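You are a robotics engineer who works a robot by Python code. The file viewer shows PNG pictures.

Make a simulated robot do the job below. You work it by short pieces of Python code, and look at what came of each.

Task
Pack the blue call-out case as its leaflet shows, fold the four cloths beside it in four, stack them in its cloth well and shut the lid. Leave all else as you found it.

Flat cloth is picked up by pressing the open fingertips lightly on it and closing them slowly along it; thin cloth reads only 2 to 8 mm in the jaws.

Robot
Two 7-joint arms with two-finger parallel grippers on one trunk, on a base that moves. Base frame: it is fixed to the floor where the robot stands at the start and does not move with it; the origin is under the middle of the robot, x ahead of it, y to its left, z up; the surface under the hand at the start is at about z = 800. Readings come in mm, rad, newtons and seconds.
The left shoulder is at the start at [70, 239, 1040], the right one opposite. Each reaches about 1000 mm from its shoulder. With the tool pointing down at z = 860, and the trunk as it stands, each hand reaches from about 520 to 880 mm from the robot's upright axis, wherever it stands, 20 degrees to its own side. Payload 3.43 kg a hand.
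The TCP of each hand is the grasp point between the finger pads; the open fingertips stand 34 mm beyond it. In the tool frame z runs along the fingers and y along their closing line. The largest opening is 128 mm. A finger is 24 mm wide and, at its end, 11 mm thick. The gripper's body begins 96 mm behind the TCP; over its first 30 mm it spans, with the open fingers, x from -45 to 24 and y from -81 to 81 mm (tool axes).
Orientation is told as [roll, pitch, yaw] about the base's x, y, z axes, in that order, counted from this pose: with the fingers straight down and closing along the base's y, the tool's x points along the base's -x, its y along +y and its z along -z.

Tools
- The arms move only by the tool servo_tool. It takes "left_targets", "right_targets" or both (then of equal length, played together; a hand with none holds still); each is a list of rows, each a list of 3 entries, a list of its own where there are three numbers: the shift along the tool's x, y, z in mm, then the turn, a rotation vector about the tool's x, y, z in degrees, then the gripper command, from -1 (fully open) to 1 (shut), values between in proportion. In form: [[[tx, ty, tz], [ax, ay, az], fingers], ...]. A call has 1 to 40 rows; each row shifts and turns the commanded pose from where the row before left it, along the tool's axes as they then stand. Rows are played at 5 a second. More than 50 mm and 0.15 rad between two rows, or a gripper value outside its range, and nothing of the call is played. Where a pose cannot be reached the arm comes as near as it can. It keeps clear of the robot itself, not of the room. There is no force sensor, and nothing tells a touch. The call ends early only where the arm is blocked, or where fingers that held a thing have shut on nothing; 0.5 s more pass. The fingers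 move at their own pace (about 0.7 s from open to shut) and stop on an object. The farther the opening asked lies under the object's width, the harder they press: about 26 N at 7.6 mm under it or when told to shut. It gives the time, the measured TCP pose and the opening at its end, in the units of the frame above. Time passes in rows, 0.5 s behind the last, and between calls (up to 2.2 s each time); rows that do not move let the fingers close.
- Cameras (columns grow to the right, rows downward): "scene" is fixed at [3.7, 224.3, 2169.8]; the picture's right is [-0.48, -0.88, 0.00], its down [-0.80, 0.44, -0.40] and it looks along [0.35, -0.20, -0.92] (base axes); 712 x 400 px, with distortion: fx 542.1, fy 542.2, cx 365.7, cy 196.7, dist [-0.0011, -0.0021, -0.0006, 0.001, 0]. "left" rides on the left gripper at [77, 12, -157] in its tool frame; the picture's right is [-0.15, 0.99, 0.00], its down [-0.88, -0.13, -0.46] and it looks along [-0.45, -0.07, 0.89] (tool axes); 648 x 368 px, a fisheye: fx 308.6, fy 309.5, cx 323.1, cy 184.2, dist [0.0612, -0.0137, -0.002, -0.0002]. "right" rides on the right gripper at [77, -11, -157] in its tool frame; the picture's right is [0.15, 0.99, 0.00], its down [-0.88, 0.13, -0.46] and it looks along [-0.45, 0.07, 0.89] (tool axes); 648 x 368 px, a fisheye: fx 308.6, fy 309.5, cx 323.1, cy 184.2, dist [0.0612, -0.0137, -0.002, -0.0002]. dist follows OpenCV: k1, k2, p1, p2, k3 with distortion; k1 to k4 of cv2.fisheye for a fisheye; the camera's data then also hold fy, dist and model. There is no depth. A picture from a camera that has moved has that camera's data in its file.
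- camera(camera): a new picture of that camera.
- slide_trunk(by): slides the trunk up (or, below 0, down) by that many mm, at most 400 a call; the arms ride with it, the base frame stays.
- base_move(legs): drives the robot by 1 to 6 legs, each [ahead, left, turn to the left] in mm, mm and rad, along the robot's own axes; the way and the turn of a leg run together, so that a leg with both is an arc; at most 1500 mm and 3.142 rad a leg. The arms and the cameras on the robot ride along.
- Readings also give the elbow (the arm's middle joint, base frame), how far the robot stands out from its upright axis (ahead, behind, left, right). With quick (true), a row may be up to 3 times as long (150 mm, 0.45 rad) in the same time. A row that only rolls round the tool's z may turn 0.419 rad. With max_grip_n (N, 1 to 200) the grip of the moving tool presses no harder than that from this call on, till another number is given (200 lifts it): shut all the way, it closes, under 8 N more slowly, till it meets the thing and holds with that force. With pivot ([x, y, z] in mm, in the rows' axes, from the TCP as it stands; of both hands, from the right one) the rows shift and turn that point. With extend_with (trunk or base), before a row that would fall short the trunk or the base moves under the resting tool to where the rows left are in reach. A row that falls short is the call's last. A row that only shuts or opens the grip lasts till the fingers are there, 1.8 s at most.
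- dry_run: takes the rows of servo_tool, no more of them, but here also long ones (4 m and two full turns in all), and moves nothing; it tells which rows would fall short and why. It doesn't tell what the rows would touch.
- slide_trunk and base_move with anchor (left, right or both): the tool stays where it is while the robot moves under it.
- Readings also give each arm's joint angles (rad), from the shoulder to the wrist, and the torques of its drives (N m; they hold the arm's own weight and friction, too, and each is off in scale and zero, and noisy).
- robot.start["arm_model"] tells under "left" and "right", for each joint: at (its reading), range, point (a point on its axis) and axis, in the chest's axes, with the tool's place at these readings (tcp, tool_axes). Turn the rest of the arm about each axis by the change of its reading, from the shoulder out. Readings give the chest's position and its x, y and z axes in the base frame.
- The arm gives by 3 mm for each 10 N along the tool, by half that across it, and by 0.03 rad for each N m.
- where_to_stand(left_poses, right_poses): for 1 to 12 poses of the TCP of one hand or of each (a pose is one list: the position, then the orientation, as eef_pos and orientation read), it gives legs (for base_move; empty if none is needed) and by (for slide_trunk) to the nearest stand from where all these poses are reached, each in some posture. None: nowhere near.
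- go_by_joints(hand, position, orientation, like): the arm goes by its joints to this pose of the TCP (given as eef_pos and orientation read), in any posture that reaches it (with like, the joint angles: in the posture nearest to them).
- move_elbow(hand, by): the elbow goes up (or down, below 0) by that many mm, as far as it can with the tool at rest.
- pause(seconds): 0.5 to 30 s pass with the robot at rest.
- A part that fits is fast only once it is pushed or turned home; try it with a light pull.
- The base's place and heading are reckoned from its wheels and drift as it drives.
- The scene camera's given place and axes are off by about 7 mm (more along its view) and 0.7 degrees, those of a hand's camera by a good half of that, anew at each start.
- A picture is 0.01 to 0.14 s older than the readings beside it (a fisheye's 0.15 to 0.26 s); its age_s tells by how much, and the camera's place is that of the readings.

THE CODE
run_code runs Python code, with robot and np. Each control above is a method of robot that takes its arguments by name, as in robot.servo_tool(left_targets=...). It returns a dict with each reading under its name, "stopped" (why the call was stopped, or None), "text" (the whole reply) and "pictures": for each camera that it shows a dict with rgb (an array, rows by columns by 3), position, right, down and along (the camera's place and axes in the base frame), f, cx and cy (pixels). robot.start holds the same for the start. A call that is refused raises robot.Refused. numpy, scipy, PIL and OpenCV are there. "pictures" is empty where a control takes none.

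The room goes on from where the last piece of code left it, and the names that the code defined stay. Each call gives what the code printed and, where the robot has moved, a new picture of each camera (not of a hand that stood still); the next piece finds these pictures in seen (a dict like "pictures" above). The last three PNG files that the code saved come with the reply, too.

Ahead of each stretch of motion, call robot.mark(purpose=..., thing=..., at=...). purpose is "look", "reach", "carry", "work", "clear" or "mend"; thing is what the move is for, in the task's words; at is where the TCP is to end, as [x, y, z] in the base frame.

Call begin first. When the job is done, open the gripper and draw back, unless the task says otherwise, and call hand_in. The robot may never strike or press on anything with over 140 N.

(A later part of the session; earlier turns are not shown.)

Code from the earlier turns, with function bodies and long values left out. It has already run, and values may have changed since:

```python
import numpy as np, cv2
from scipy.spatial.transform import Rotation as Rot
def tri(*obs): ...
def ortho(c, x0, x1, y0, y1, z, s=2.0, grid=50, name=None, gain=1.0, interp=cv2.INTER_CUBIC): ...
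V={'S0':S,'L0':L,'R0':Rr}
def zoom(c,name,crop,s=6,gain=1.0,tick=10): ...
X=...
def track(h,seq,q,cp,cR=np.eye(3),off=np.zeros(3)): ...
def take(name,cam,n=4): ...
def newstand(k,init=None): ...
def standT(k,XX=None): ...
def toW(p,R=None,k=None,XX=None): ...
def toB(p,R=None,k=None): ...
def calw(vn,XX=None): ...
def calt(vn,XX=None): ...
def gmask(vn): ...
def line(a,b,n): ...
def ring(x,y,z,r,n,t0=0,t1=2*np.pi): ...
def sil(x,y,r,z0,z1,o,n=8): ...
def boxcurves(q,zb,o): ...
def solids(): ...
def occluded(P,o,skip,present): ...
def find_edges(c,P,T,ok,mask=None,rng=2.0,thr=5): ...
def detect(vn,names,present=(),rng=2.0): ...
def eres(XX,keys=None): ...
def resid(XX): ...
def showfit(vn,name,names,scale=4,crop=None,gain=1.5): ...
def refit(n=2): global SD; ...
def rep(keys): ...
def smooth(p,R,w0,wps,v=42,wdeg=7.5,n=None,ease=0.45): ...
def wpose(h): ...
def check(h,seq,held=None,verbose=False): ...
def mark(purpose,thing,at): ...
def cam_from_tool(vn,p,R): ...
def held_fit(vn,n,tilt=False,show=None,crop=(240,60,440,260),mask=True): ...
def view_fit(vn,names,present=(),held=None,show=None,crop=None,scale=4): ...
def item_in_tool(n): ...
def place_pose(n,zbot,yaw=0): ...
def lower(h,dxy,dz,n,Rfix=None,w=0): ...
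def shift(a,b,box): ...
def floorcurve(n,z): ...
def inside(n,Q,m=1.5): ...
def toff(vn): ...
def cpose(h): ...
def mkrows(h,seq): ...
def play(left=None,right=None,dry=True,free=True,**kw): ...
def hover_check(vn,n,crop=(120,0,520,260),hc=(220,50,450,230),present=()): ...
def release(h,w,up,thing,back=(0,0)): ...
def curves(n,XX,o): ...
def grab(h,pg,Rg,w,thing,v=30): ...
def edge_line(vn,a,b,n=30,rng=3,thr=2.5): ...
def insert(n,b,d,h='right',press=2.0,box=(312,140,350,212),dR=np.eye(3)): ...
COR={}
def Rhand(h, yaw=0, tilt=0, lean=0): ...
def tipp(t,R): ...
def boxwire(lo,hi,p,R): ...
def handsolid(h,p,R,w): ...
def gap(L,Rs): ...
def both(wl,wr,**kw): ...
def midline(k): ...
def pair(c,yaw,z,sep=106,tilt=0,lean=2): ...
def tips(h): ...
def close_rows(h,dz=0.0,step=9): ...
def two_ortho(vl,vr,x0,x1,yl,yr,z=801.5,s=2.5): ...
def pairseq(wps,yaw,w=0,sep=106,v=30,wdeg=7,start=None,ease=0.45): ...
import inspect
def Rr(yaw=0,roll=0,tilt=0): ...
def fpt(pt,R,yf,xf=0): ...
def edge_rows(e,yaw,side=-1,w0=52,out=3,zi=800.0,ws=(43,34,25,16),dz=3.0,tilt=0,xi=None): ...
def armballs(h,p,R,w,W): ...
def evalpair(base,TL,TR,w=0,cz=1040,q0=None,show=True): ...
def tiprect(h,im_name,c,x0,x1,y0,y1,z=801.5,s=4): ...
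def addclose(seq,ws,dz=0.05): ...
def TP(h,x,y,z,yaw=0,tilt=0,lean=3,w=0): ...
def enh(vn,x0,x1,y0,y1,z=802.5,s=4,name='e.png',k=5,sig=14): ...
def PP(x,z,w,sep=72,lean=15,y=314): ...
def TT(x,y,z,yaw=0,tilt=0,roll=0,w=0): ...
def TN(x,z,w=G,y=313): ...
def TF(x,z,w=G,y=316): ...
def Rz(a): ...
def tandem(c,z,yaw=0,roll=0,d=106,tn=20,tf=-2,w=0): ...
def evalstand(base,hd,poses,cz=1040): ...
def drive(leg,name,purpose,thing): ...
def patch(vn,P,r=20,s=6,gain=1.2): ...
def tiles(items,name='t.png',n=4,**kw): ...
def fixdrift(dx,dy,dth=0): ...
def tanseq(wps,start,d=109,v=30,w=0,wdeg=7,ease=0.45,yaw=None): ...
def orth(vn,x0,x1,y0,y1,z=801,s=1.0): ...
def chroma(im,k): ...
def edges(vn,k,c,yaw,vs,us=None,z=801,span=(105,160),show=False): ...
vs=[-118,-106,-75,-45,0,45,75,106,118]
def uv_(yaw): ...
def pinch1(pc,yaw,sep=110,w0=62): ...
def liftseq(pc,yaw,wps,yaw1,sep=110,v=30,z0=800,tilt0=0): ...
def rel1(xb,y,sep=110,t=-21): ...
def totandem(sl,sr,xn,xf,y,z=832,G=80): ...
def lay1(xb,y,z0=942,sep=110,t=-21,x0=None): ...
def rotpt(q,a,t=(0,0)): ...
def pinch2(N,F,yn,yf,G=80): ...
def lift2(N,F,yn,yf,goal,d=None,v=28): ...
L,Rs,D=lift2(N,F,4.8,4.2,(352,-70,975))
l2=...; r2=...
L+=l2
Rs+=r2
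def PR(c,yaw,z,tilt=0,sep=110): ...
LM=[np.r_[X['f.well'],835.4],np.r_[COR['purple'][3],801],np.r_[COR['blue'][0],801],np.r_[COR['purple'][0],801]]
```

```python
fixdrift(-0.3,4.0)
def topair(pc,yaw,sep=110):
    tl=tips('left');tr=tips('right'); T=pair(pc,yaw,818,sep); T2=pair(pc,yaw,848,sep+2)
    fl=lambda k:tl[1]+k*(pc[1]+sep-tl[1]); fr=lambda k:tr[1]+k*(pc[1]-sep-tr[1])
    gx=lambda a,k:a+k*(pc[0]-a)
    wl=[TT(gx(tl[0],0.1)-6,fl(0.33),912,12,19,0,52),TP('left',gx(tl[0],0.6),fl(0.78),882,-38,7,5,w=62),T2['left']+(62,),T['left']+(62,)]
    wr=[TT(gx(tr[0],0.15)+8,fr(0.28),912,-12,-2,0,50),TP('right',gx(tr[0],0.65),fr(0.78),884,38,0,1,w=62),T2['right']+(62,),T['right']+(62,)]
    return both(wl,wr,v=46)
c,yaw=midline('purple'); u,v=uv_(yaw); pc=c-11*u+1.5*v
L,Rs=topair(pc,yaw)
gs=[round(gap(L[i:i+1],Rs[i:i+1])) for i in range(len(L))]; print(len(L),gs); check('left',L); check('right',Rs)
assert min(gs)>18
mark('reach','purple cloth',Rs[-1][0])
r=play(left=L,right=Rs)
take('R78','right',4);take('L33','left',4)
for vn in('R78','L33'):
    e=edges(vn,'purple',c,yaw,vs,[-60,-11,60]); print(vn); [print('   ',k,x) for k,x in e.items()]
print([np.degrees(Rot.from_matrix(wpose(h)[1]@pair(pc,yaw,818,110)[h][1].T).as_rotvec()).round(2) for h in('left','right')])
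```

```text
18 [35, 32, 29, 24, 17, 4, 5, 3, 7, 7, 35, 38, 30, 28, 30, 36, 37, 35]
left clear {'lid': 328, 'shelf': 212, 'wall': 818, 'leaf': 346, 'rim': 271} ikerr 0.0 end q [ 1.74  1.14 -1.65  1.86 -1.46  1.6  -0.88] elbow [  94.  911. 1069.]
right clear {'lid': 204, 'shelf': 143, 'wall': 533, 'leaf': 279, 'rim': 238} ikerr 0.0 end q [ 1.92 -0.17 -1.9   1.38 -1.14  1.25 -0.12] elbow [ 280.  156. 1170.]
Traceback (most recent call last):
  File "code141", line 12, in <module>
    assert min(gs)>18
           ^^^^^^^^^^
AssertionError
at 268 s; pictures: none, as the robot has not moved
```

```python
def topair(pc,yaw,sep=110,a=(0.42,0.85),b=(0.25,0.72),dx=10):
    tl=tips('left');tr=tips('right'); T=pair(pc,yaw,818,sep); T2=pair(pc,yaw,848,sep+2)
    fl=lambda k:tl[1]+k*(pc[1]+sep-tl[1]); fr=lambda k:tr[1]+k*(pc[1]-sep-tr[1])
    gx=lambda a_,k:a_+k*(pc[0]-a_)
    wl=[TT(gx(tl[0],0.1)-dx,fl(a[0]),912,4,20,0,52),TP('left',gx(tl[0],0.6),fl(a[1]),882,-42,8,6,w=62),T2['left']+(62,),T['left']+(62,)]
    wr=[TT(gx(tr[0],0.1)+dx,fr(b[0]),912,-14,-3,0,50),TP('right',gx(tr[0],0.6),fr(b[1]),884,38,0,2,w=62),T2['right']+(62,),T['right']+(62,)]
    return both(wl,wr,v=46)
best=None
for a,b,dx in[((0.42,0.85),(0.25,0.72),10),((0.45,0.88),(0.2,0.6),10),((0.5,0.9),(0.3,0.8),14),((0.45,0.88),(0.12,0.5),12)]:
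    L,Rs=topair(pc,yaw,110,a,b,dx); gs=[round(gap(L[i:i+1],Rs[i:i+1])) for i in range(len(L))]; print(a,b,len(L),gs)
    if best is None or min(gs)>best[0]: best=(min(gs),L,Rs)
```

```text
(0.42, 0.85) (0.25, 0.72) 21 [38, 42, 43, 43, 39, 34, 27, 22, 33, 40, 45, 58, 75, 89, 74, 61, 49, 40, 37, 37, 35]
(0.45, 0.88) (0.2, 0.6) 21 [38, 41, 43, 42, 43, 47, 50, 62, 83, 93, 99, 110, 122, 128, 109, 86, 65, 47, 37, 37, 35]
(0.5, 0.9) (0.3, 0.8) 22 [40, 45, 49, 50, 49, 45, 42, 36, 30, 40, 47, 53, 66, 84, 95, 79, 65, 52, 43, 38, 37, 35]
(0.45, 0.88) (0.12, 0.5) 21 [40, 44, 50, 55, 62, 73, 86, 103, 123, 130, 136, 144, 151, 153, 128, 101, 74, 49, 37, 37, 35]
at 268 s; pictures: none, as the robot has not moved
```

```python
L,Rs=topair(pc,yaw,110,(0.45,0.88),(0.22,0.64),9)
gs=[round(gap(L[i:i+1],Rs[i:i+1])) for i in range(len(L))]; print(len(L),gs); check('left',L); check('right',Rs)
assert min(gs)>22
mark('reach','purple cloth',Rs[-1][0])
r=play(left=L,right=Rs)
take('R78','right',4);take('L33','left',4)
for vn in('R78','L33'):
    e=edges(vn,'purple',c,yaw,vs,[-60,-11,60]); print(vn); [print('   ',k,x) for k,x in e.items()]
print([np.degrees(Rot.from_matrix(wpose(h)[1]@pair(pc,yaw,818,110)[h][1].T).as_rotvec()).round(2) for h in('left','right')])
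```

```text
21 [38, 40, 41, 40, 38, 40, 42, 49, 69, 79, 85, 97, 110, 118, 101, 81, 62, 46, 37, 37, 35]
left clear {'lid': 330, 'shelf': 212, 'wall': 820, 'leaf': 346, 'rim': 271} ikerr 0.0 end q [ 1.75  1.14 -1.66  1.86 -1.45  1.59 -0.88] elbow [  94.  911. 1070.]
right clear {'lid': 203, 'shelf': 136, 'wall': 530, 'leaf': 279, 'rim': 237} ikerr 0.0 end q [ 1.92 -0.17 -1.89  1.38 -1.14  1.25 -0.12] elbow [ 280.  156. 1169.]
left t 273.4 stopped None at [365.31 714.92 851.1 ] err [ 0.37  0.71 -0.88] rot err [-0.29  0.01  0.01] w 61.6 elbow [91.0, 913.0, 1072.0] q [1.744, 1.138, -1.66, 1.862, -1.456, 1.588, -0.876]
right t 273.4 stopped None at [357.75 492.99 851.3 ] err [ 0.19  1.03 -0.68] rot err [-0.23 -0.11  0.1 ] w 62.7 elbow [277.0, 155.0, 1171.0] q [1.916, -0.157, -1.888, 1.389, -1.154, 1.255, -0.112]
R78
    near [-131.5 -131.  -131.5 -134.     nan    nan    nan    nan    nan]
    far [130.  127.5 123.5 123.5 126.    nan   nan   nan   nan]
    left [nan nan nan]
    right [-113.  -122.5 -120. ]
L33
    near [   nan    nan    nan    nan    nan -133.  -129.  -127.5 -128. ]
    far [  nan   nan   nan   nan 127.  127.  128.  132.  133.5]
    left [124.5 138.  126. ]
    right [nan nan nan]
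[array([-0.29,  0.01,  0.01]), array([-0.23, -0.11,  0.1 ])]
at 273 s; pictures: scene, right, left
```

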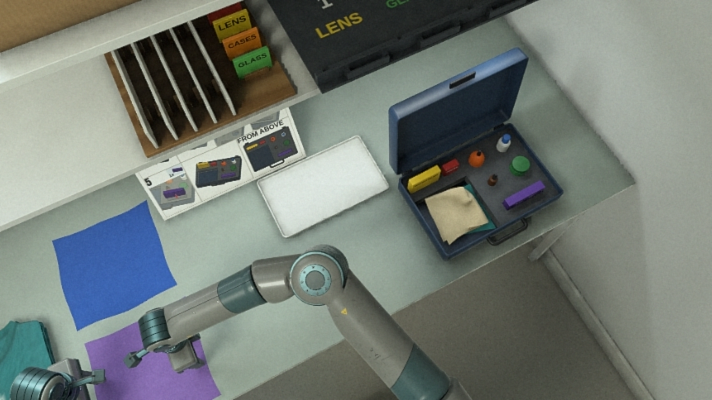

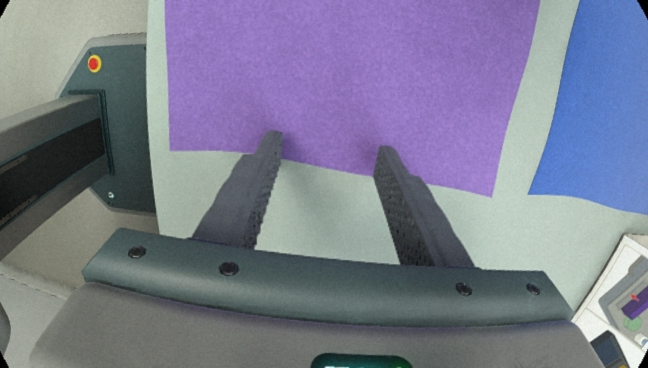

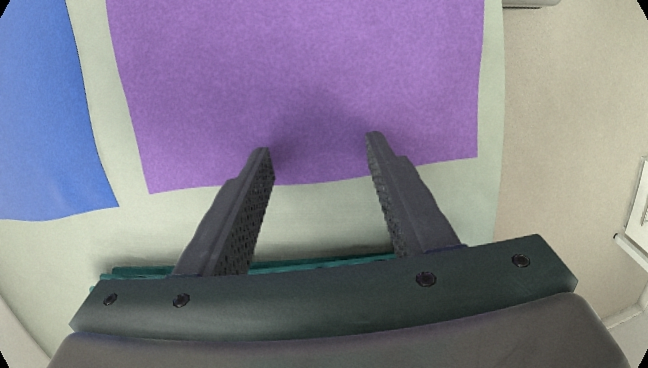

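```python
def pinch1(p0,yaw0,pc,yaw,sep=110,w0=62,zp=798.4):
    L=[];Rs=[]
    for k,z in((0.6,811),(1,804),(1,800),(1,zp)):
        T=pair(p0+k*(pc-p0),yaw0+k*(yaw-yaw0),z,sep); L.append(T['left']+(w0,)); Rs.append(T['right']+(w0,))
    for i,w in enumerate((w0-6,w0-14,w0-22,w0-30,w0-38,16)):
        T=pair(pc,yaw,zp,sep+0.4*(-1)**i); L.append(T['left']+(w,)); Rs.append(T['right']+(w,))
    T=pair(pc,yaw,zp+0.6,sep); L.append(T['left']+(0,)); Rs.append(T['right']+(0,))
    return L,Rs
p0=pc.copy(); pc=c-9.6*u+7.7*v; yaw1=yaw-1.1
L,Rs=pinch1(p0,yaw,pc,yaw1)
mark('reach','purple cloth',Rs[-1][0])
r=play(left=L,right=Rs,free=False)
take('R79','right',4);take('L34','left',4)
for vn in('R79','L34'):
    e=edges(vn,'purple',pc,yaw1,[-115,-106,-75,-45,0,45,75,106,115],span=(75,135)); print(vn); [print('   ',k,x) for k,x in e.items()]
```

```text
left t 281.8 stopped None at [369.79 720.04 835.5 ] err [ 1.11 -0.24  2.52] rot err [-0.26 -0.39 -0.37] w 6.3 elbow [92.0, 913.0, 1065.0] q [1.71, 1.138, -1.662, 1.847, -1.482, 1.56, -0.92]
right t 281.8 stopped None at [355.73 498.88 835.4 ] err [-1.31  0.68  2.42] rot err [-0.27  0.13 -0.06] w 5.8 elbow [278.0, 162.0, 1161.0] q [1.892, -0.175, -1.904, 1.375, -1.166, 1.239, -0.086]
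R79
    near [ -98.   -98.5 -100.5 -105.     nan    nan    nan    nan    nan]
    far [122.  120.5 115.5 114.5 115.    nan   nan   nan   nan]
L34
    near [   nan    nan    nan    nan    nan -104.5 -101.5 -102.  -102.5]
    far [  nan   nan   nan   nan 115.5 113.  113.5 116.  117. ]
at 282 s; pictures: scene, right, left
```

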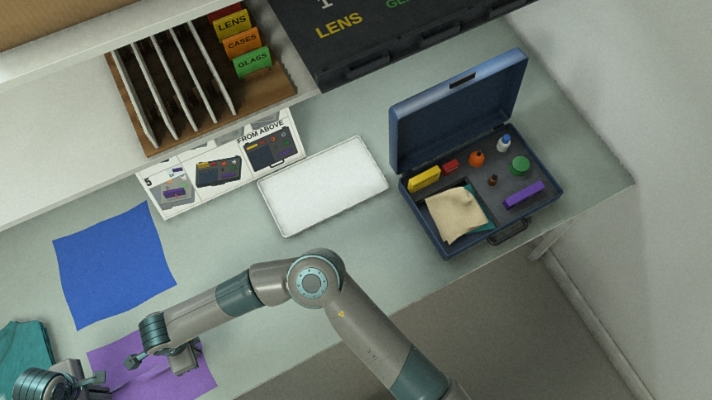

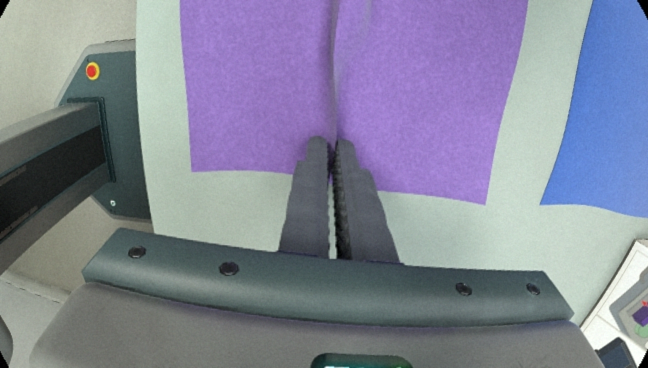

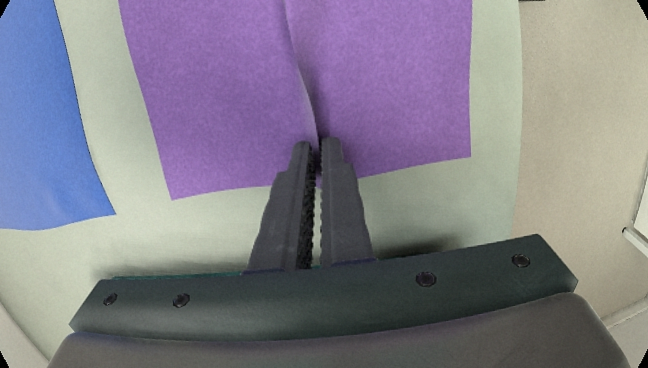

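```python
T=pair(pc,yaw1,801,110)
L,Rs=liftseq(pc,yaw1,[(pc[0]-1,pc[1]-1,835,0),(pc[0]-12,pc[1]-18,905,0),(322,500,940,0),(300,468,942,0)],0,z0=801)
L=[T['left']+(0,)]+L;Rs=[T['right']+(0,)]+Rs
print(len(L),gap(L,Rs)); check('left',L); check('right',Rs)
mark('work','purple cloth',Rs[-1][0])
r=play(left=L,right=Rs)
assert r['stopped'] is None and 1<r['left_width']<14 and 1<r['right_width']<14
take('R80','right',3);take('L35','left',3);take('S34','scene')
zoom(V['S34'],'z2.png',(80,280,260,400),s=5,gain=1.3)
```

```text
11 35.1032290235493
left clear {'lid': 685, 'shelf': 205, 'wall': 999, 'leaf': 362, 'rim': 702} ikerr 0.0 end q [ 1.95  0.95 -1.55  2.07 -1.2   1.72 -0.41] elbow [ 144.  869. 1141.]
right clear {'lid': 310, 'shelf': 209, 'wall': 707, 'leaf': 298, 'rim': 342} ikerr 0.0 end q [ 2.13  0.2  -1.77  1.8  -1.05  1.35 -0.08] elbow [ 247.    9. 1258.]
left t 284.7 stopped None at [299.52 580.07 975.2 ] err [-0.48  0.88 -0.78] rot err [-0.01 -0.17  0.01] w 2.1 elbow [138.0, 868.0, 1143.0] q [1.958, 0.955, -1.555, 2.079, -1.203, 1.714, -0.408]
right t 284.7 stopped None at [300.06 358.17 975.5 ] err [ 0.06  1.36 -0.48] rot err [-0.11 -0.17 -0.2 ] w 2.1 elbow [244.0, 9.0, 1260.0] q [2.129, 0.188, -1.768, 1.799, -1.051, 1.351, -0.063]
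at 286 s; pictures: scene, right, left, z2.png
```

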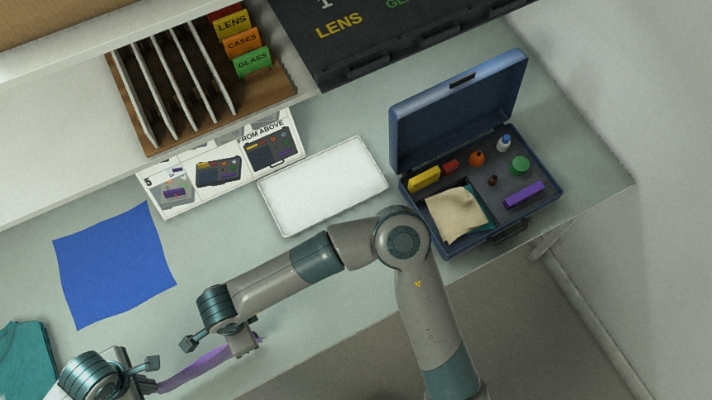

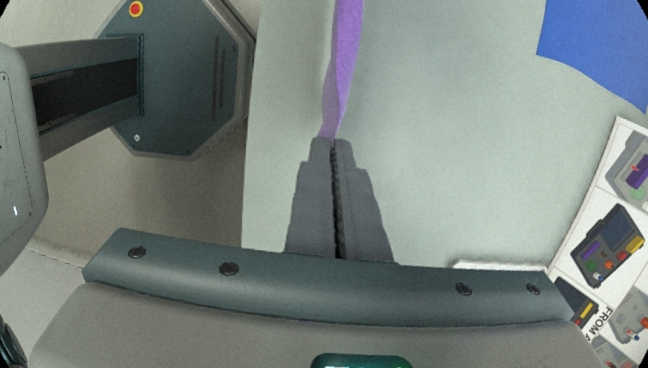

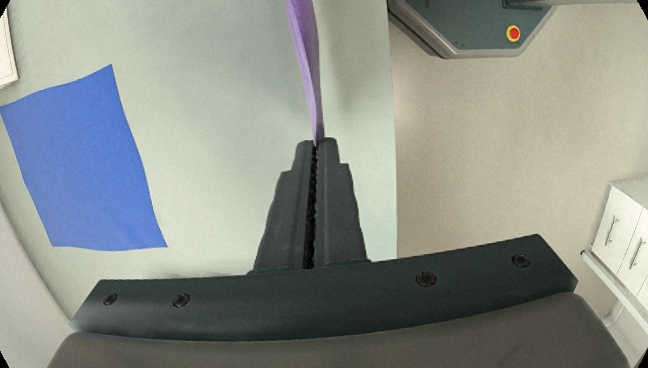

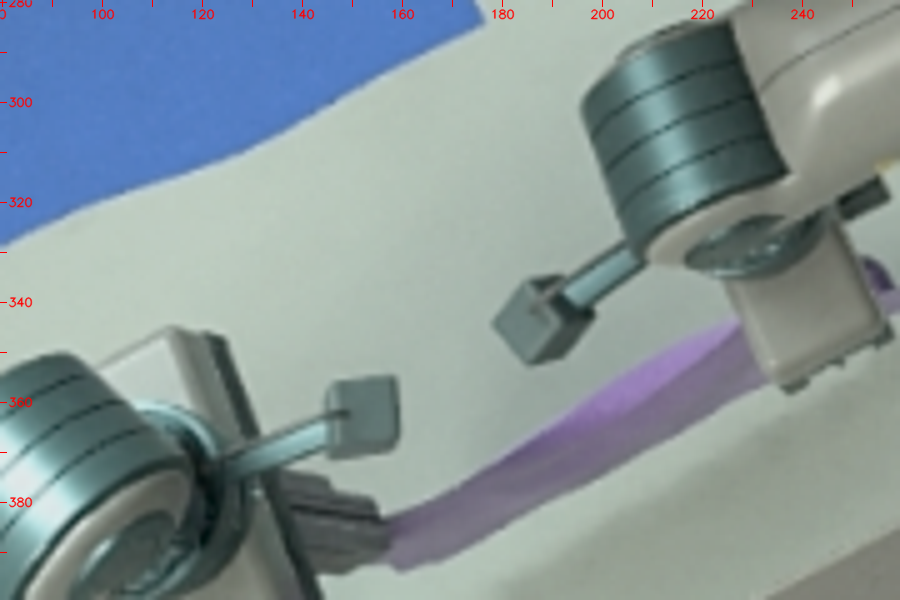

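```python
L,Rs=lay1(294,468,x0=300); l2,r2=rel1(294,468); l3,r3=totandem(l2[-1],r2[-1],330,441,465,z=824)
LL=L+l2+l3;RR_=Rs+r2+r3
gs=[round(gap(LL[i:i+1],RR_[i:i+1])) for i in range(len(LL))]; print(len(LL),min(gs)); check('left',LL); m=check('right',RR_)
assert min(gs)>20 and m['lid']>28
mark('work','purple cloth',(Rs+r2)[-1][0])
r=play(left=L+l2,right=Rs+r2)
mark('reach','purple cloth',r3[-1][0])
r=play(left=l3,right=r3)
take('R81','right',6);take('L36','left',8)
ortho(calw('L36'),280,480,315,615,801.3,s=3.4,grid=25,name='o1.png',gain=1.3)
ortho(calw('R81'),280,480,315,615,802,s=3.4,grid=25,name='o2.png',gain=1.3)
```

```text
30 35
left clear {'lid': 593, 'shelf': 120, 'wall': 999, 'leaf': 213, 'rim': 565} ikerr 0.0 end q [ 1.76  0.71 -1.66  2.35 -1.79  1.52 -1.49] elbow [ 228.  794. 1097.]
right clear {'lid': 259, 'shelf': 112, 'wall': 709, 'leaf': 191, 'rim': 283} ikerr 0.0 end q [ 1.76 -0.15 -1.73  1.06 -1.29  1.51 -1.96] elbow [ 296.  156. 1110.]
left t 288.7 stopped None at [474.83 578.94 858.7 ] err [ 0.63 -0.25 -0.71] rot err [-0.21  0.09  0.03] w 35.9 elbow [239.0, 773.0, 1087.0] q [1.714, 0.658, -1.669, 1.372, -1.311, 1.693, -0.845]
right t 288.7 stopped None at [474.57 357.73 858.3 ] err [ 0.37  0.92 -1.11] rot err [-0.25  0.1  -0.11] w 36.1 elbow [299.0, 79.0, 1126.0] q [1.798, 0.023, -1.859, 1.056, -1.065, 1.518, -0.604]
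left t 292.7 stopped None at [317.96 464.84 856.  ] err [-0.41 -0.16  0.05] rot err [ 0.16  0.   -0.01] w 79.0 elbow [224.0, 791.0, 1105.0] q [1.773, 0.709, -1.672, 2.351, -1.792, 1.515, -1.485]
right t 292.7 stopped None at [441.96 465.31 857.5 ] err [-0.23  0.31 -0.48] rot err [-0.11  0.12  0.22] w 81.1 elbow [292.0, 155.0, 1111.0] q [1.756, -0.154, -1.721, 1.061, -1.293, 1.518, -1.957]
at 293 s; pictures: scene, right, left, o1.png, o2.png
```

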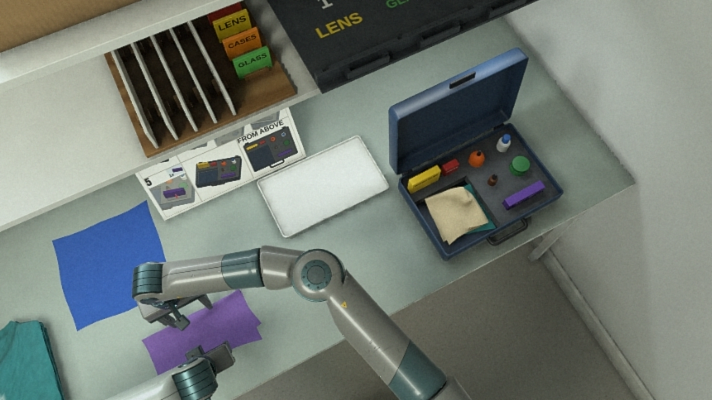

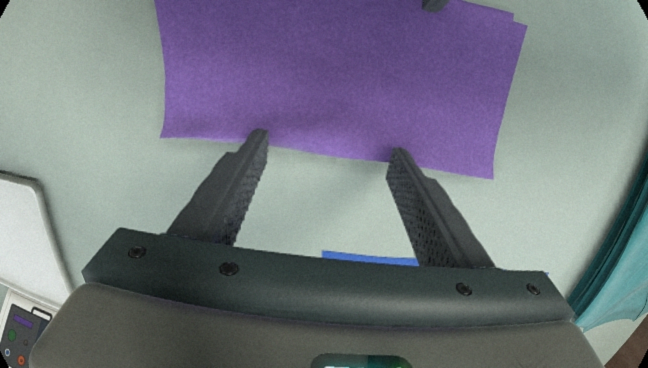

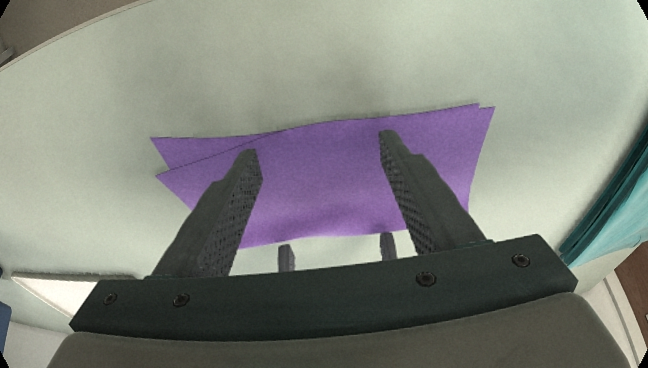

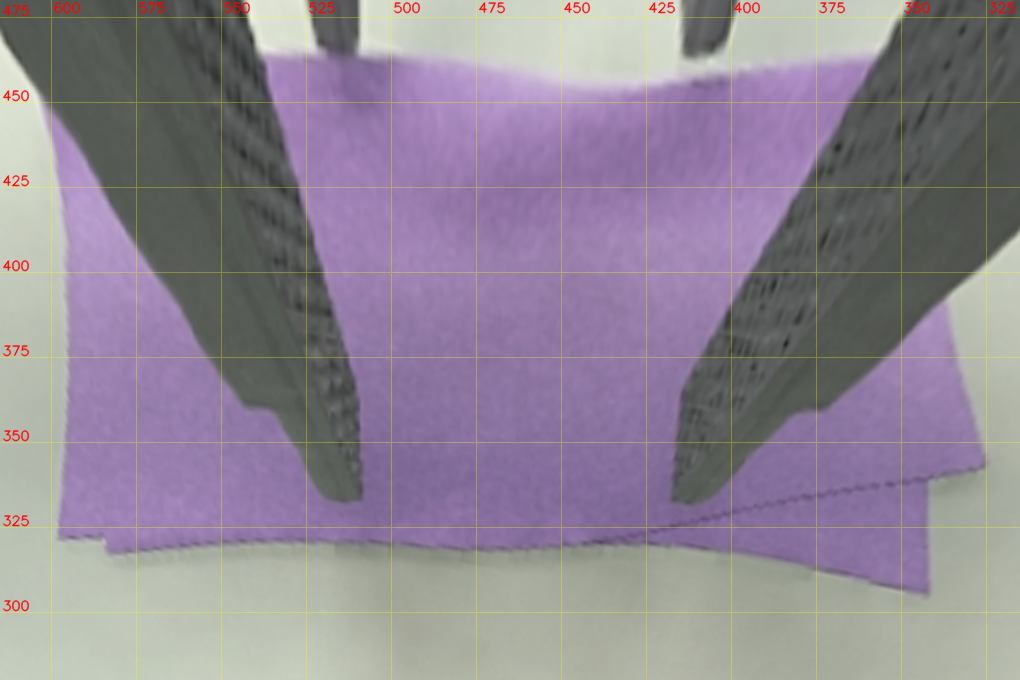

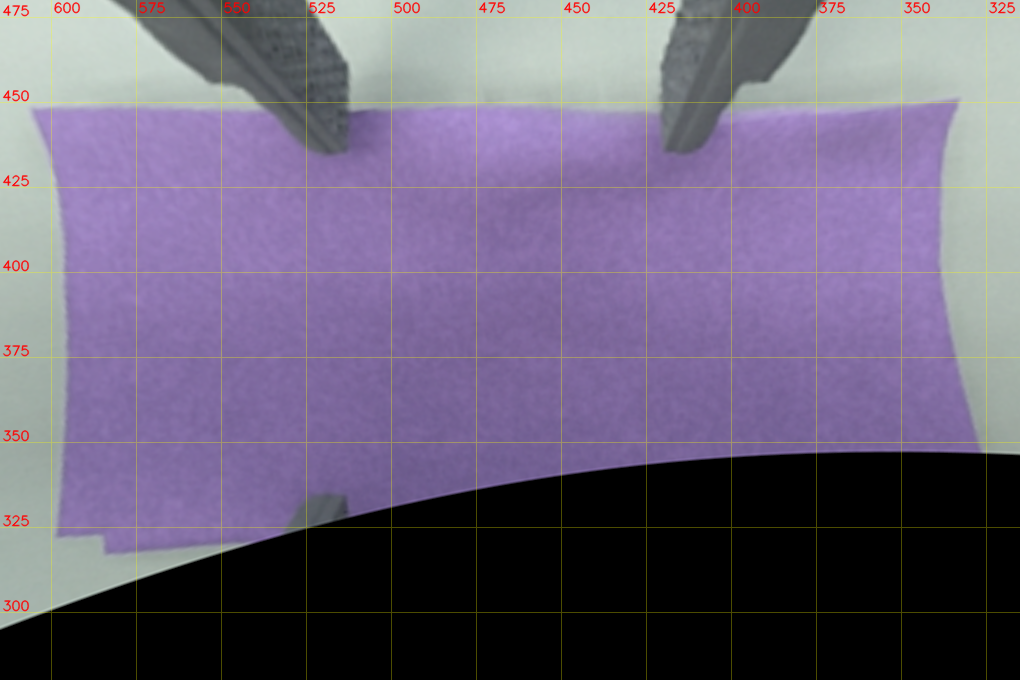

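```python
P0=np.array([448,468.]); N0=(345,468);F0=(430,468); A=-7.8; tx=11
L,Rs=both([TT(341,467,813,0,24,0,118),TT(*N0,808.5,0,24,0,120),TT(*N0,805.3,0,24,0,120)],[TT(433,467,815,0,-3,0,118),TT(*F0,806,0,-3,0,120),TT(*F0,800.8,0,-3,0,120)],v=12)
for k in(0.18,0.42,0.68,0.9,1.0):
    a=A*k; L.append(TT(*rotpt(N0,a,(tx*k,0)),805.3,a,24,0,120)); Rs.append(TT(*rotpt(F0,a,(tx*k,0)),800.8,a,-3,0,120))
l2=smooth(*L[-1],[TT(*rotpt(N0,A,(tx-1,0)),813,A,23,0,118),TT(336,470,815,-3,20,0,80)],v=10)
r2=smooth(*Rs[-1],[TT(*rotpt(F0,A,(tx+1,0)),813,A,-3,0,118),TT(445,469,817,-3,-2,0,80)],v=10,n=len(l2))
L+=l2;Rs+=r2
gs=[round(gap(L[i:i+1],Rs[i:i+1])) for i in range(len(L))]; print(len(L),gs); check('left',L); m=check('right',Rs)
assert min(gs)>17
mark('mend','purple cloth',Rs[-1][0])
r=play(left=L,right=Rs)
take('R82','right',6);take('L37','left',8)
ortho(calw('L37'),280,480,315,615,801.3,s=3.4,grid=25,name='o1.png',gain=1.3)
ortho(calw('R82'),280,480,315,615,802,s=3.4,grid=25,name='o2.png',gain=1.3)
```

```text
14 [38, 33, 27, 27, 27, 27, 27, 27, 27, 26, 26, 31, 34, 36]
left clear {'lid': 579, 'shelf': 334, 'wall': 999, 'leaf': 304, 'rim': 552} ikerr 0.0 end q [ 1.76  0.74 -1.69  2.34 -1.82  1.48 -1.57] elbow [ 222.  802. 1095.]
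right clear {'lid': 338, 'shelf': 161, 'wall': 758, 'leaf': 226, 'rim': 319} ikerr 0.0 end q [ 1.75 -0.17 -1.73  1.03 -1.29  1.51 -1.92] elbow [ 296.  161. 1104.]
left t 295.9 stopped None at [324.14 471.06 846.5 ] err [-0.25  0.45 -0.45] rot err [ 0.    0.   -0.16] w 80.5 elbow [217.0, 802.0, 1096.0] q [1.749, 0.74, -1.681, 2.344, -1.824, 1.482, -1.573]
right t 295.9 stopped None at [446.04 469.63 850.7 ] err [-0.14  0.69 -0.28] rot err [-0.1   0.18 -0.27] w 80.1 elbow [291.0, 162.0, 1109.0] q [1.752, -0.171, -1.745, 1.028, -1.279, 1.503, -1.918]
at 296 s; pictures: scene, right, left, o1.png, o2.png
```

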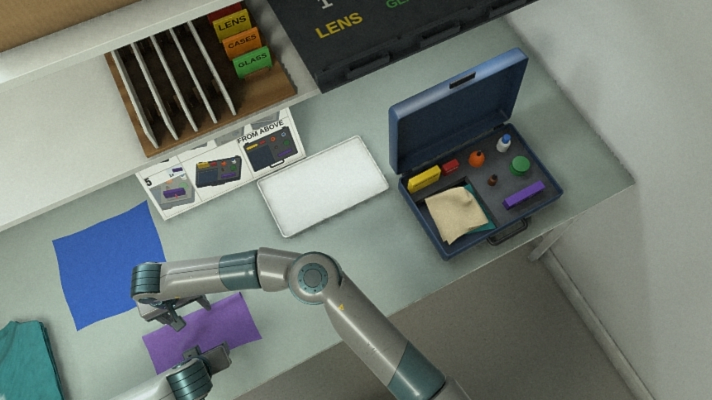

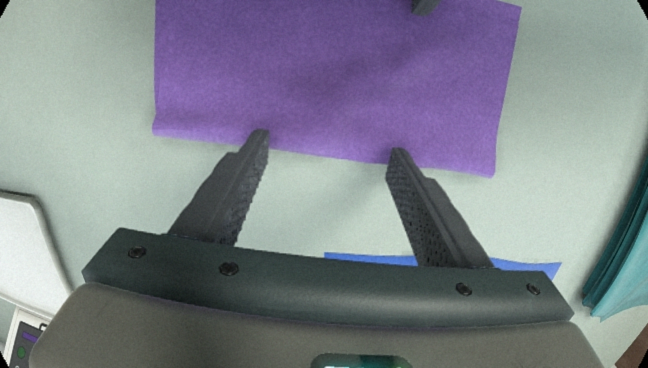

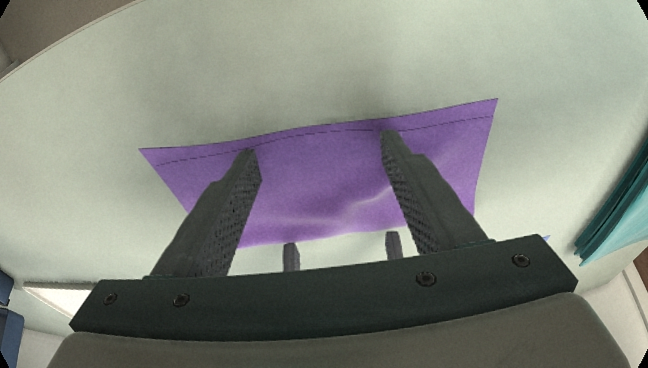

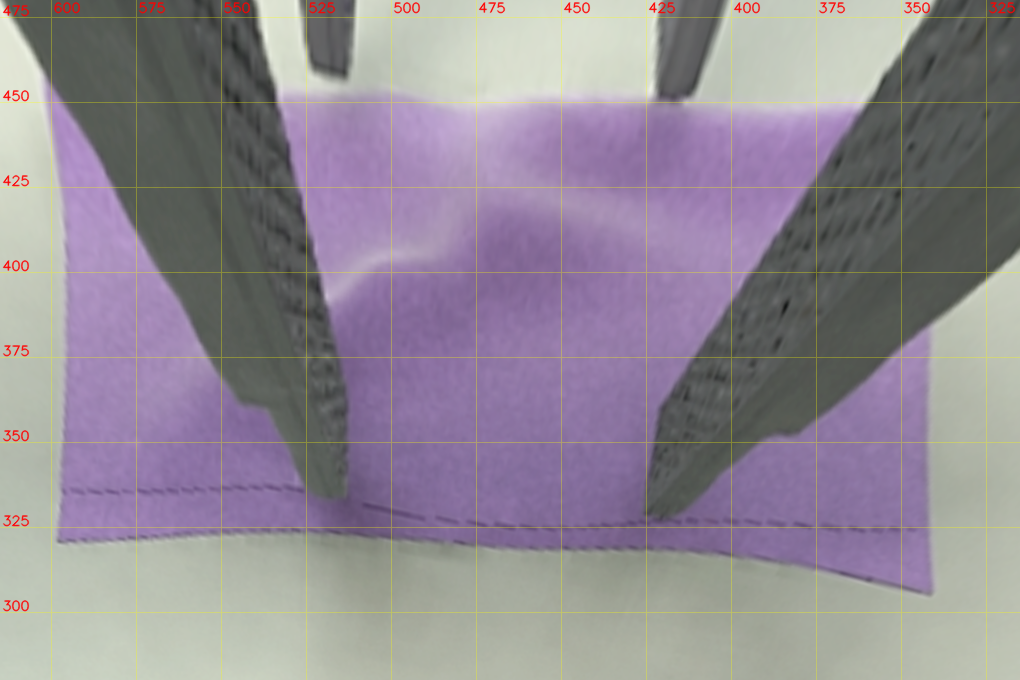

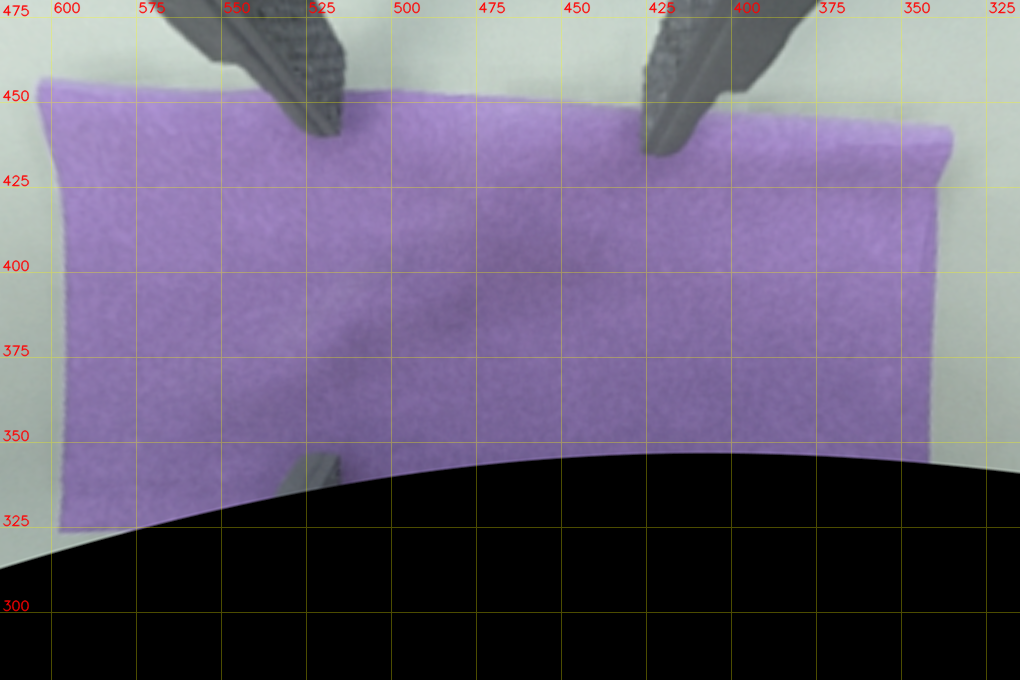

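```python
N=(336.2,468.6);F=(444,468.6)
L,Rs=pinch2(N,F,-3.2,-3.0)
mark('work','purple cloth',Rs[-1][0])
r=play(left=L,right=Rs,free=False)
take('R83','right',6);take('L38','left',8)
ortho(calw('L38'),280,480,315,615,801.3,s=3.4,grid=25,name='o1.png',gain=1.3)
ortho(calw('R83'),280,480,315,615,802,s=3.4,grid=25,name='o2.png',gain=1.3)
```

```text
left t 301.3 stopped stopped in row 11 (right hand): the held thing left the tool; the commanded pose is now the measured one at [325.04 469.47 837.2 ] err [0.7 0.2 2.7] rot err [-0.12 -0.22  0.06] w 13.8 elbow [220.0, 800.0, 1088.0] q [1.728, 0.737, -1.688, 2.344, -1.854, 1.478, -1.562]
right t 301.3 stopped stopped in row 11 (right hand): the held thing left the tool; the commanded pose is now the measured one at [445.75 467.92 835.4 ] err [ 0.81 -0.63  2.57] rot err [-0.24 -0.21  0.02] w 15.8 elbow [293.0, 159.0, 1101.0] q [1.733, -0.164, -1.758, 1.047, -1.299, 1.48, -1.911]
at 301 s; pictures: scene, right, left, o1.png, o2.png
```

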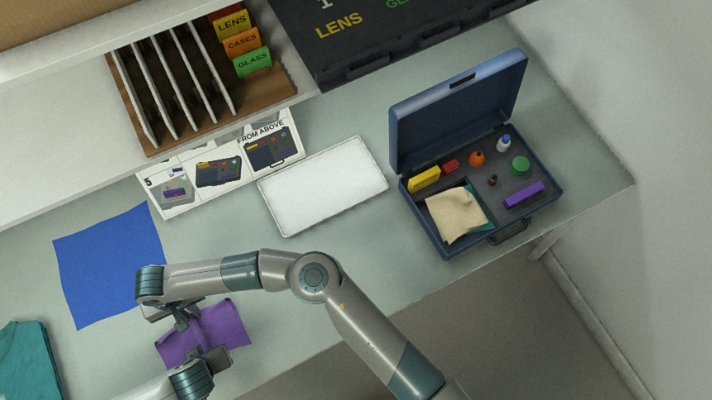

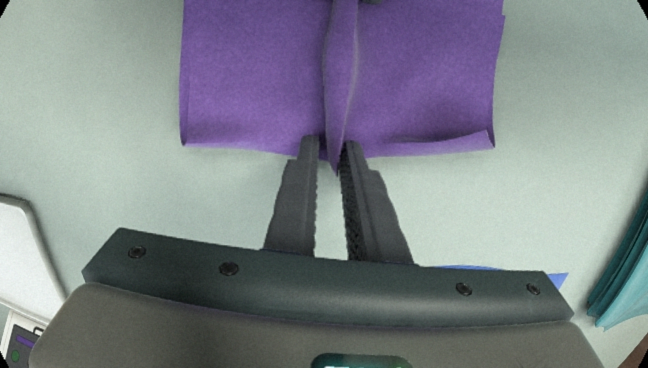

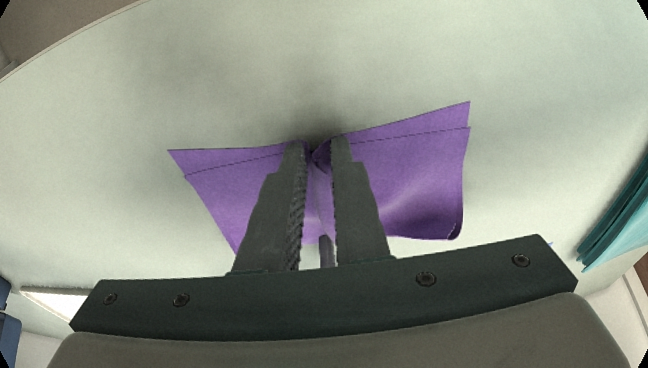

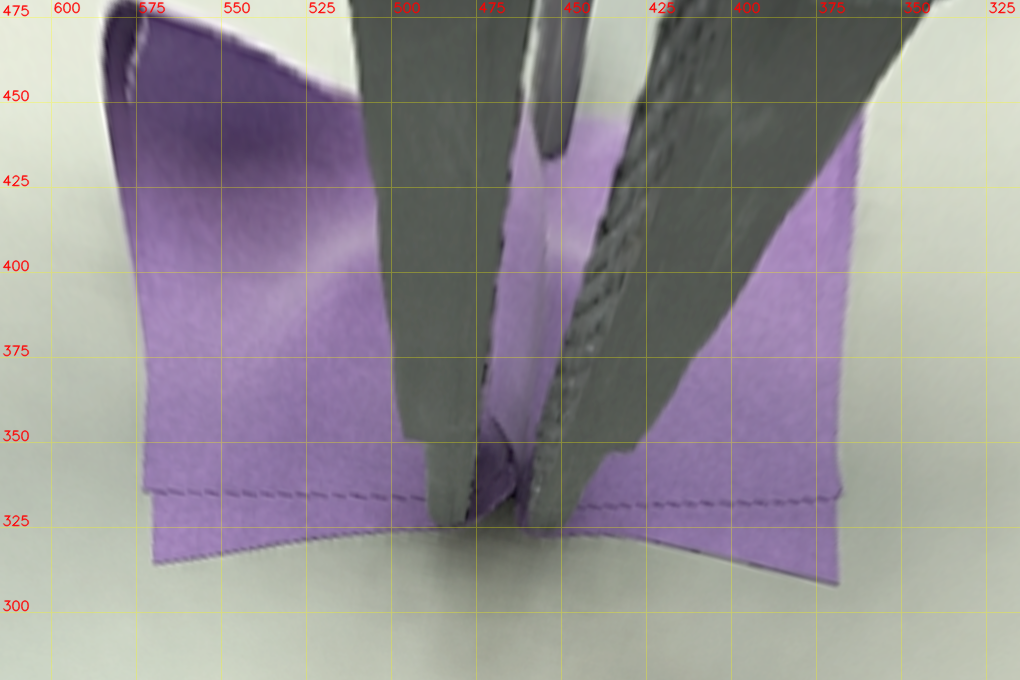

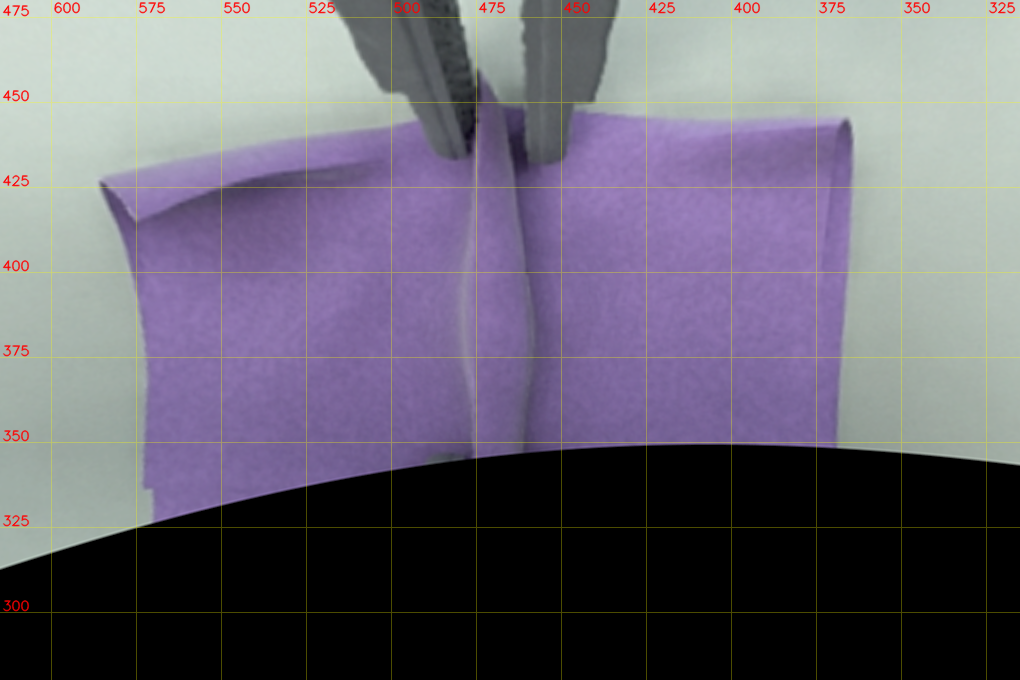

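```python
L,Rs,D=lift2(N,F,-3.2,-3.0,(352,330,985)); print(D)
print(len(L),gap(L,Rs)); check('left',L); check('right',Rs)
mark('work','purple cloth',Rs[-1][0])
r=play(left=L,right=Rs)
take('R84','right',4);take('L39','left',4);take('S35','scene')
zoom(V['L39'],'z1.png',(220,20,420,220),s=4.5,gain=1.3);zoom(V['R84'],'z2.png',(220,0,420,200),s=4.5,gain=1.3);zoom(V['S35'],'z3.png',(170,240,330,380),s=5,gain=1.3)
```

```text
109.80000000000001
13 33.471816454242756
left clear {'lid': 488, 'shelf': 289, 'wall': 999, 'leaf': 317, 'rim': 493} ikerr 0.0 end q [ 2.06  0.35 -1.48  2.12 -1.39  1.63 -1.36] elbow [ 251.  656. 1232.]
right clear {'lid': 275, 'shelf': 110, 'wall': 716, 'leaf': 220, 'rim': 315} ikerr 0.0 end q [ 1.99  0.18 -1.61  1.39 -1.14  1.68 -1.92] elbow [ 274.   17. 1209.]
left t 304.3 stopped None at [ 285.27  329.21 1020.4 ] err [-0.2  -0.79 -0.05] rot err [ 0.11 -0.23  0.09] w 3.4 elbow [247.0, 655.0, 1235.0] q [2.056, 0.354, -1.475, 2.124, -1.393, 1.628, -1.358]
right t 304.3 stopped None at [ 406.47  330.07 1018.1 ] err [-1.61  0.07 -0.88] rot err [ 0.12  0.41 -0.19] w 2.4 elbow [271.0, 17.0, 1211.0] q [1.986, 0.171, -1.614, 1.391, -1.136, 1.682, -1.908]
at 305 s; pictures: scene, right, left, z1.png, z2.png, z3.png
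```

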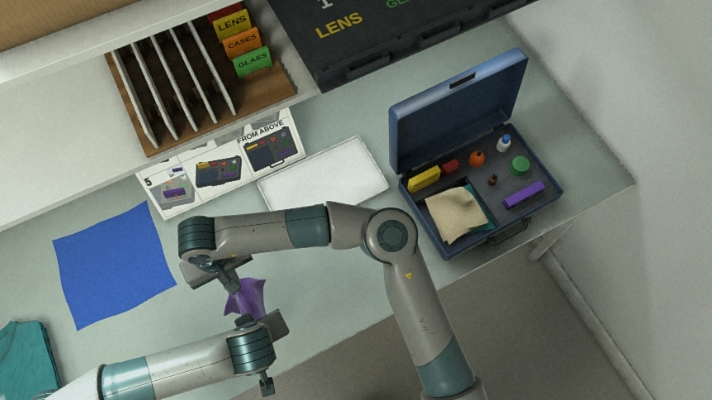

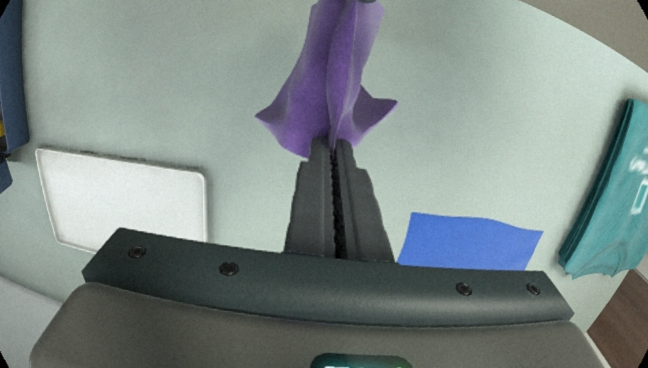

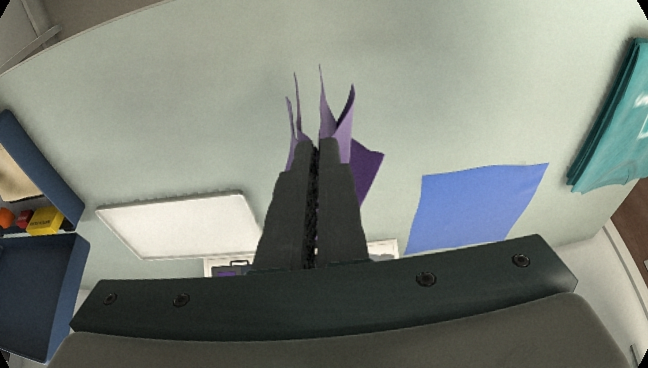

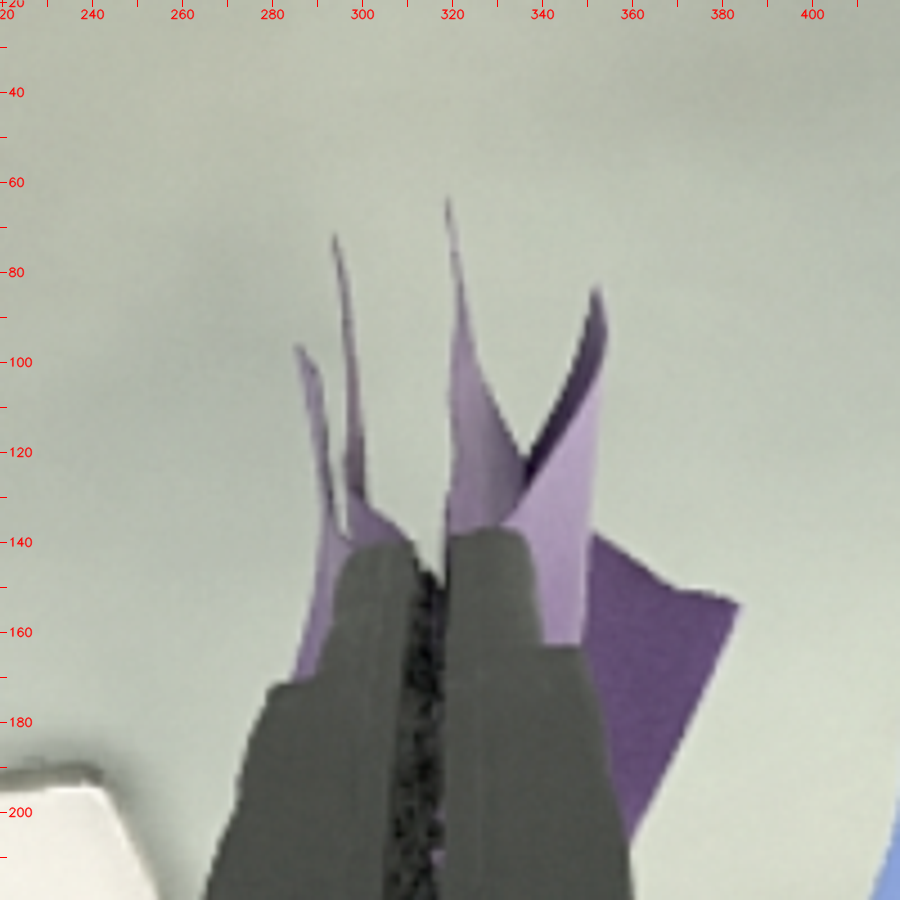

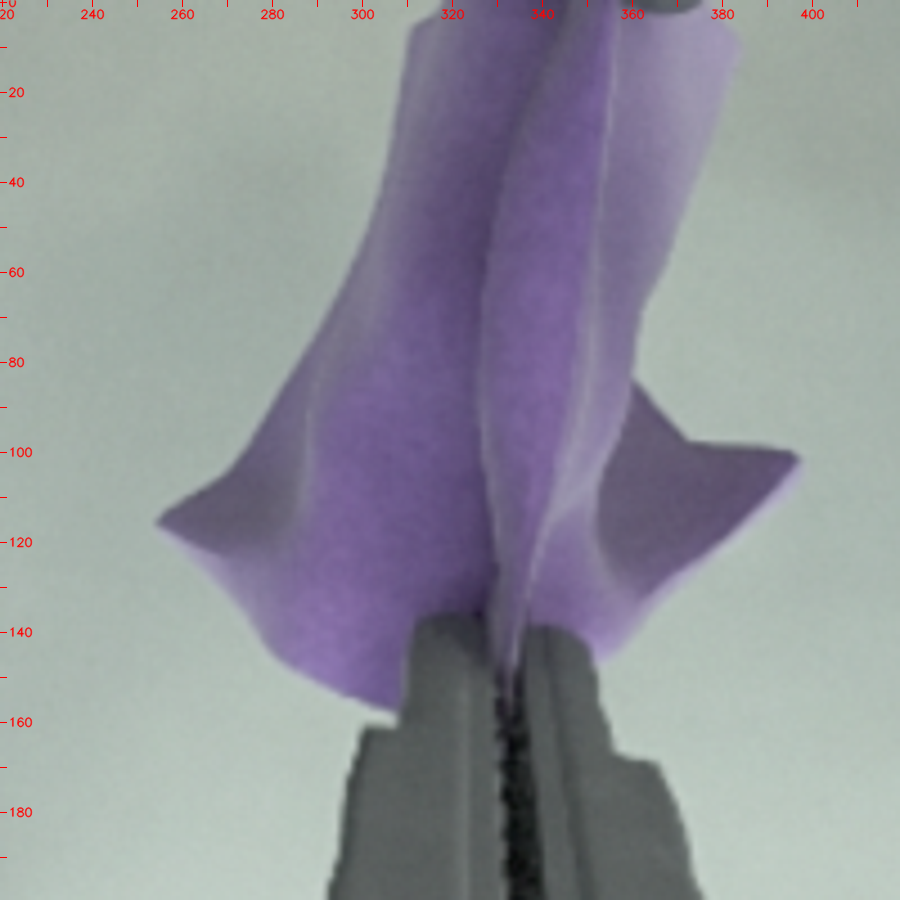

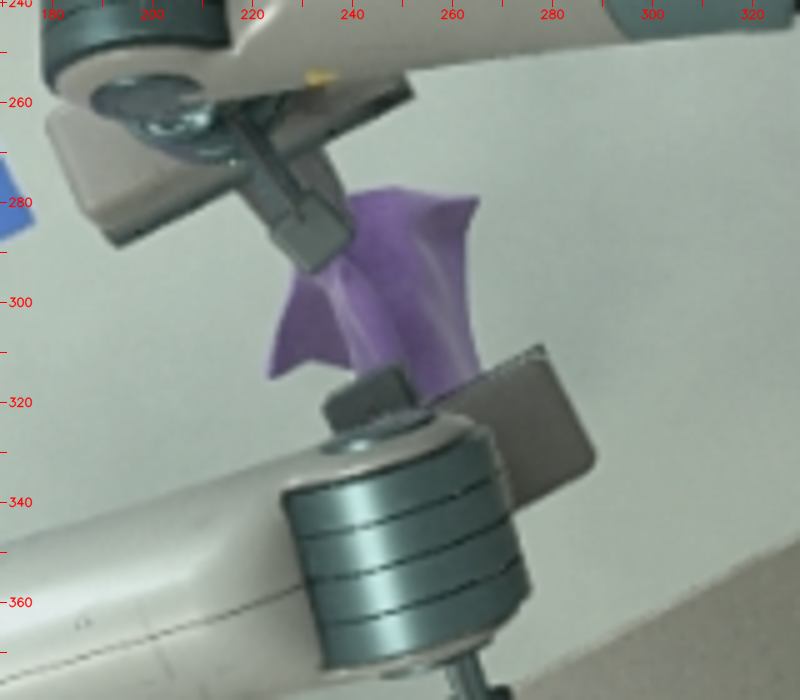

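```python
r=drive([0,-398,0],'b4','carry','purple cloth')
take('R85','right',4);take('L40','left',4);take('S36','scene')
rimc=[np.r_[X['f.well'],835.4],np.r_[COR['blue'][0],801],np.array([254,-163,854.]),np.array([454,-177,886.])]
tiles([(v_,P) for v_ in('R85','L40') for P in rimc]+[(v_,P) for v_ in('R74','L29') for P in rimc])
cams=[calw('R85'),calw('L40')]
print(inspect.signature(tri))
```

```text
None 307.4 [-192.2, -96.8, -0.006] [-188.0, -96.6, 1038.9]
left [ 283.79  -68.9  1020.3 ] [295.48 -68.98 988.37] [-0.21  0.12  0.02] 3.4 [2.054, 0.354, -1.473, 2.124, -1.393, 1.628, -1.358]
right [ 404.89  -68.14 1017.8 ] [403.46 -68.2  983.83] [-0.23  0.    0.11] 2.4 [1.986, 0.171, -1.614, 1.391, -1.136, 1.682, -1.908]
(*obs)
at 309 s; pictures: scene, right, left, t.png
```

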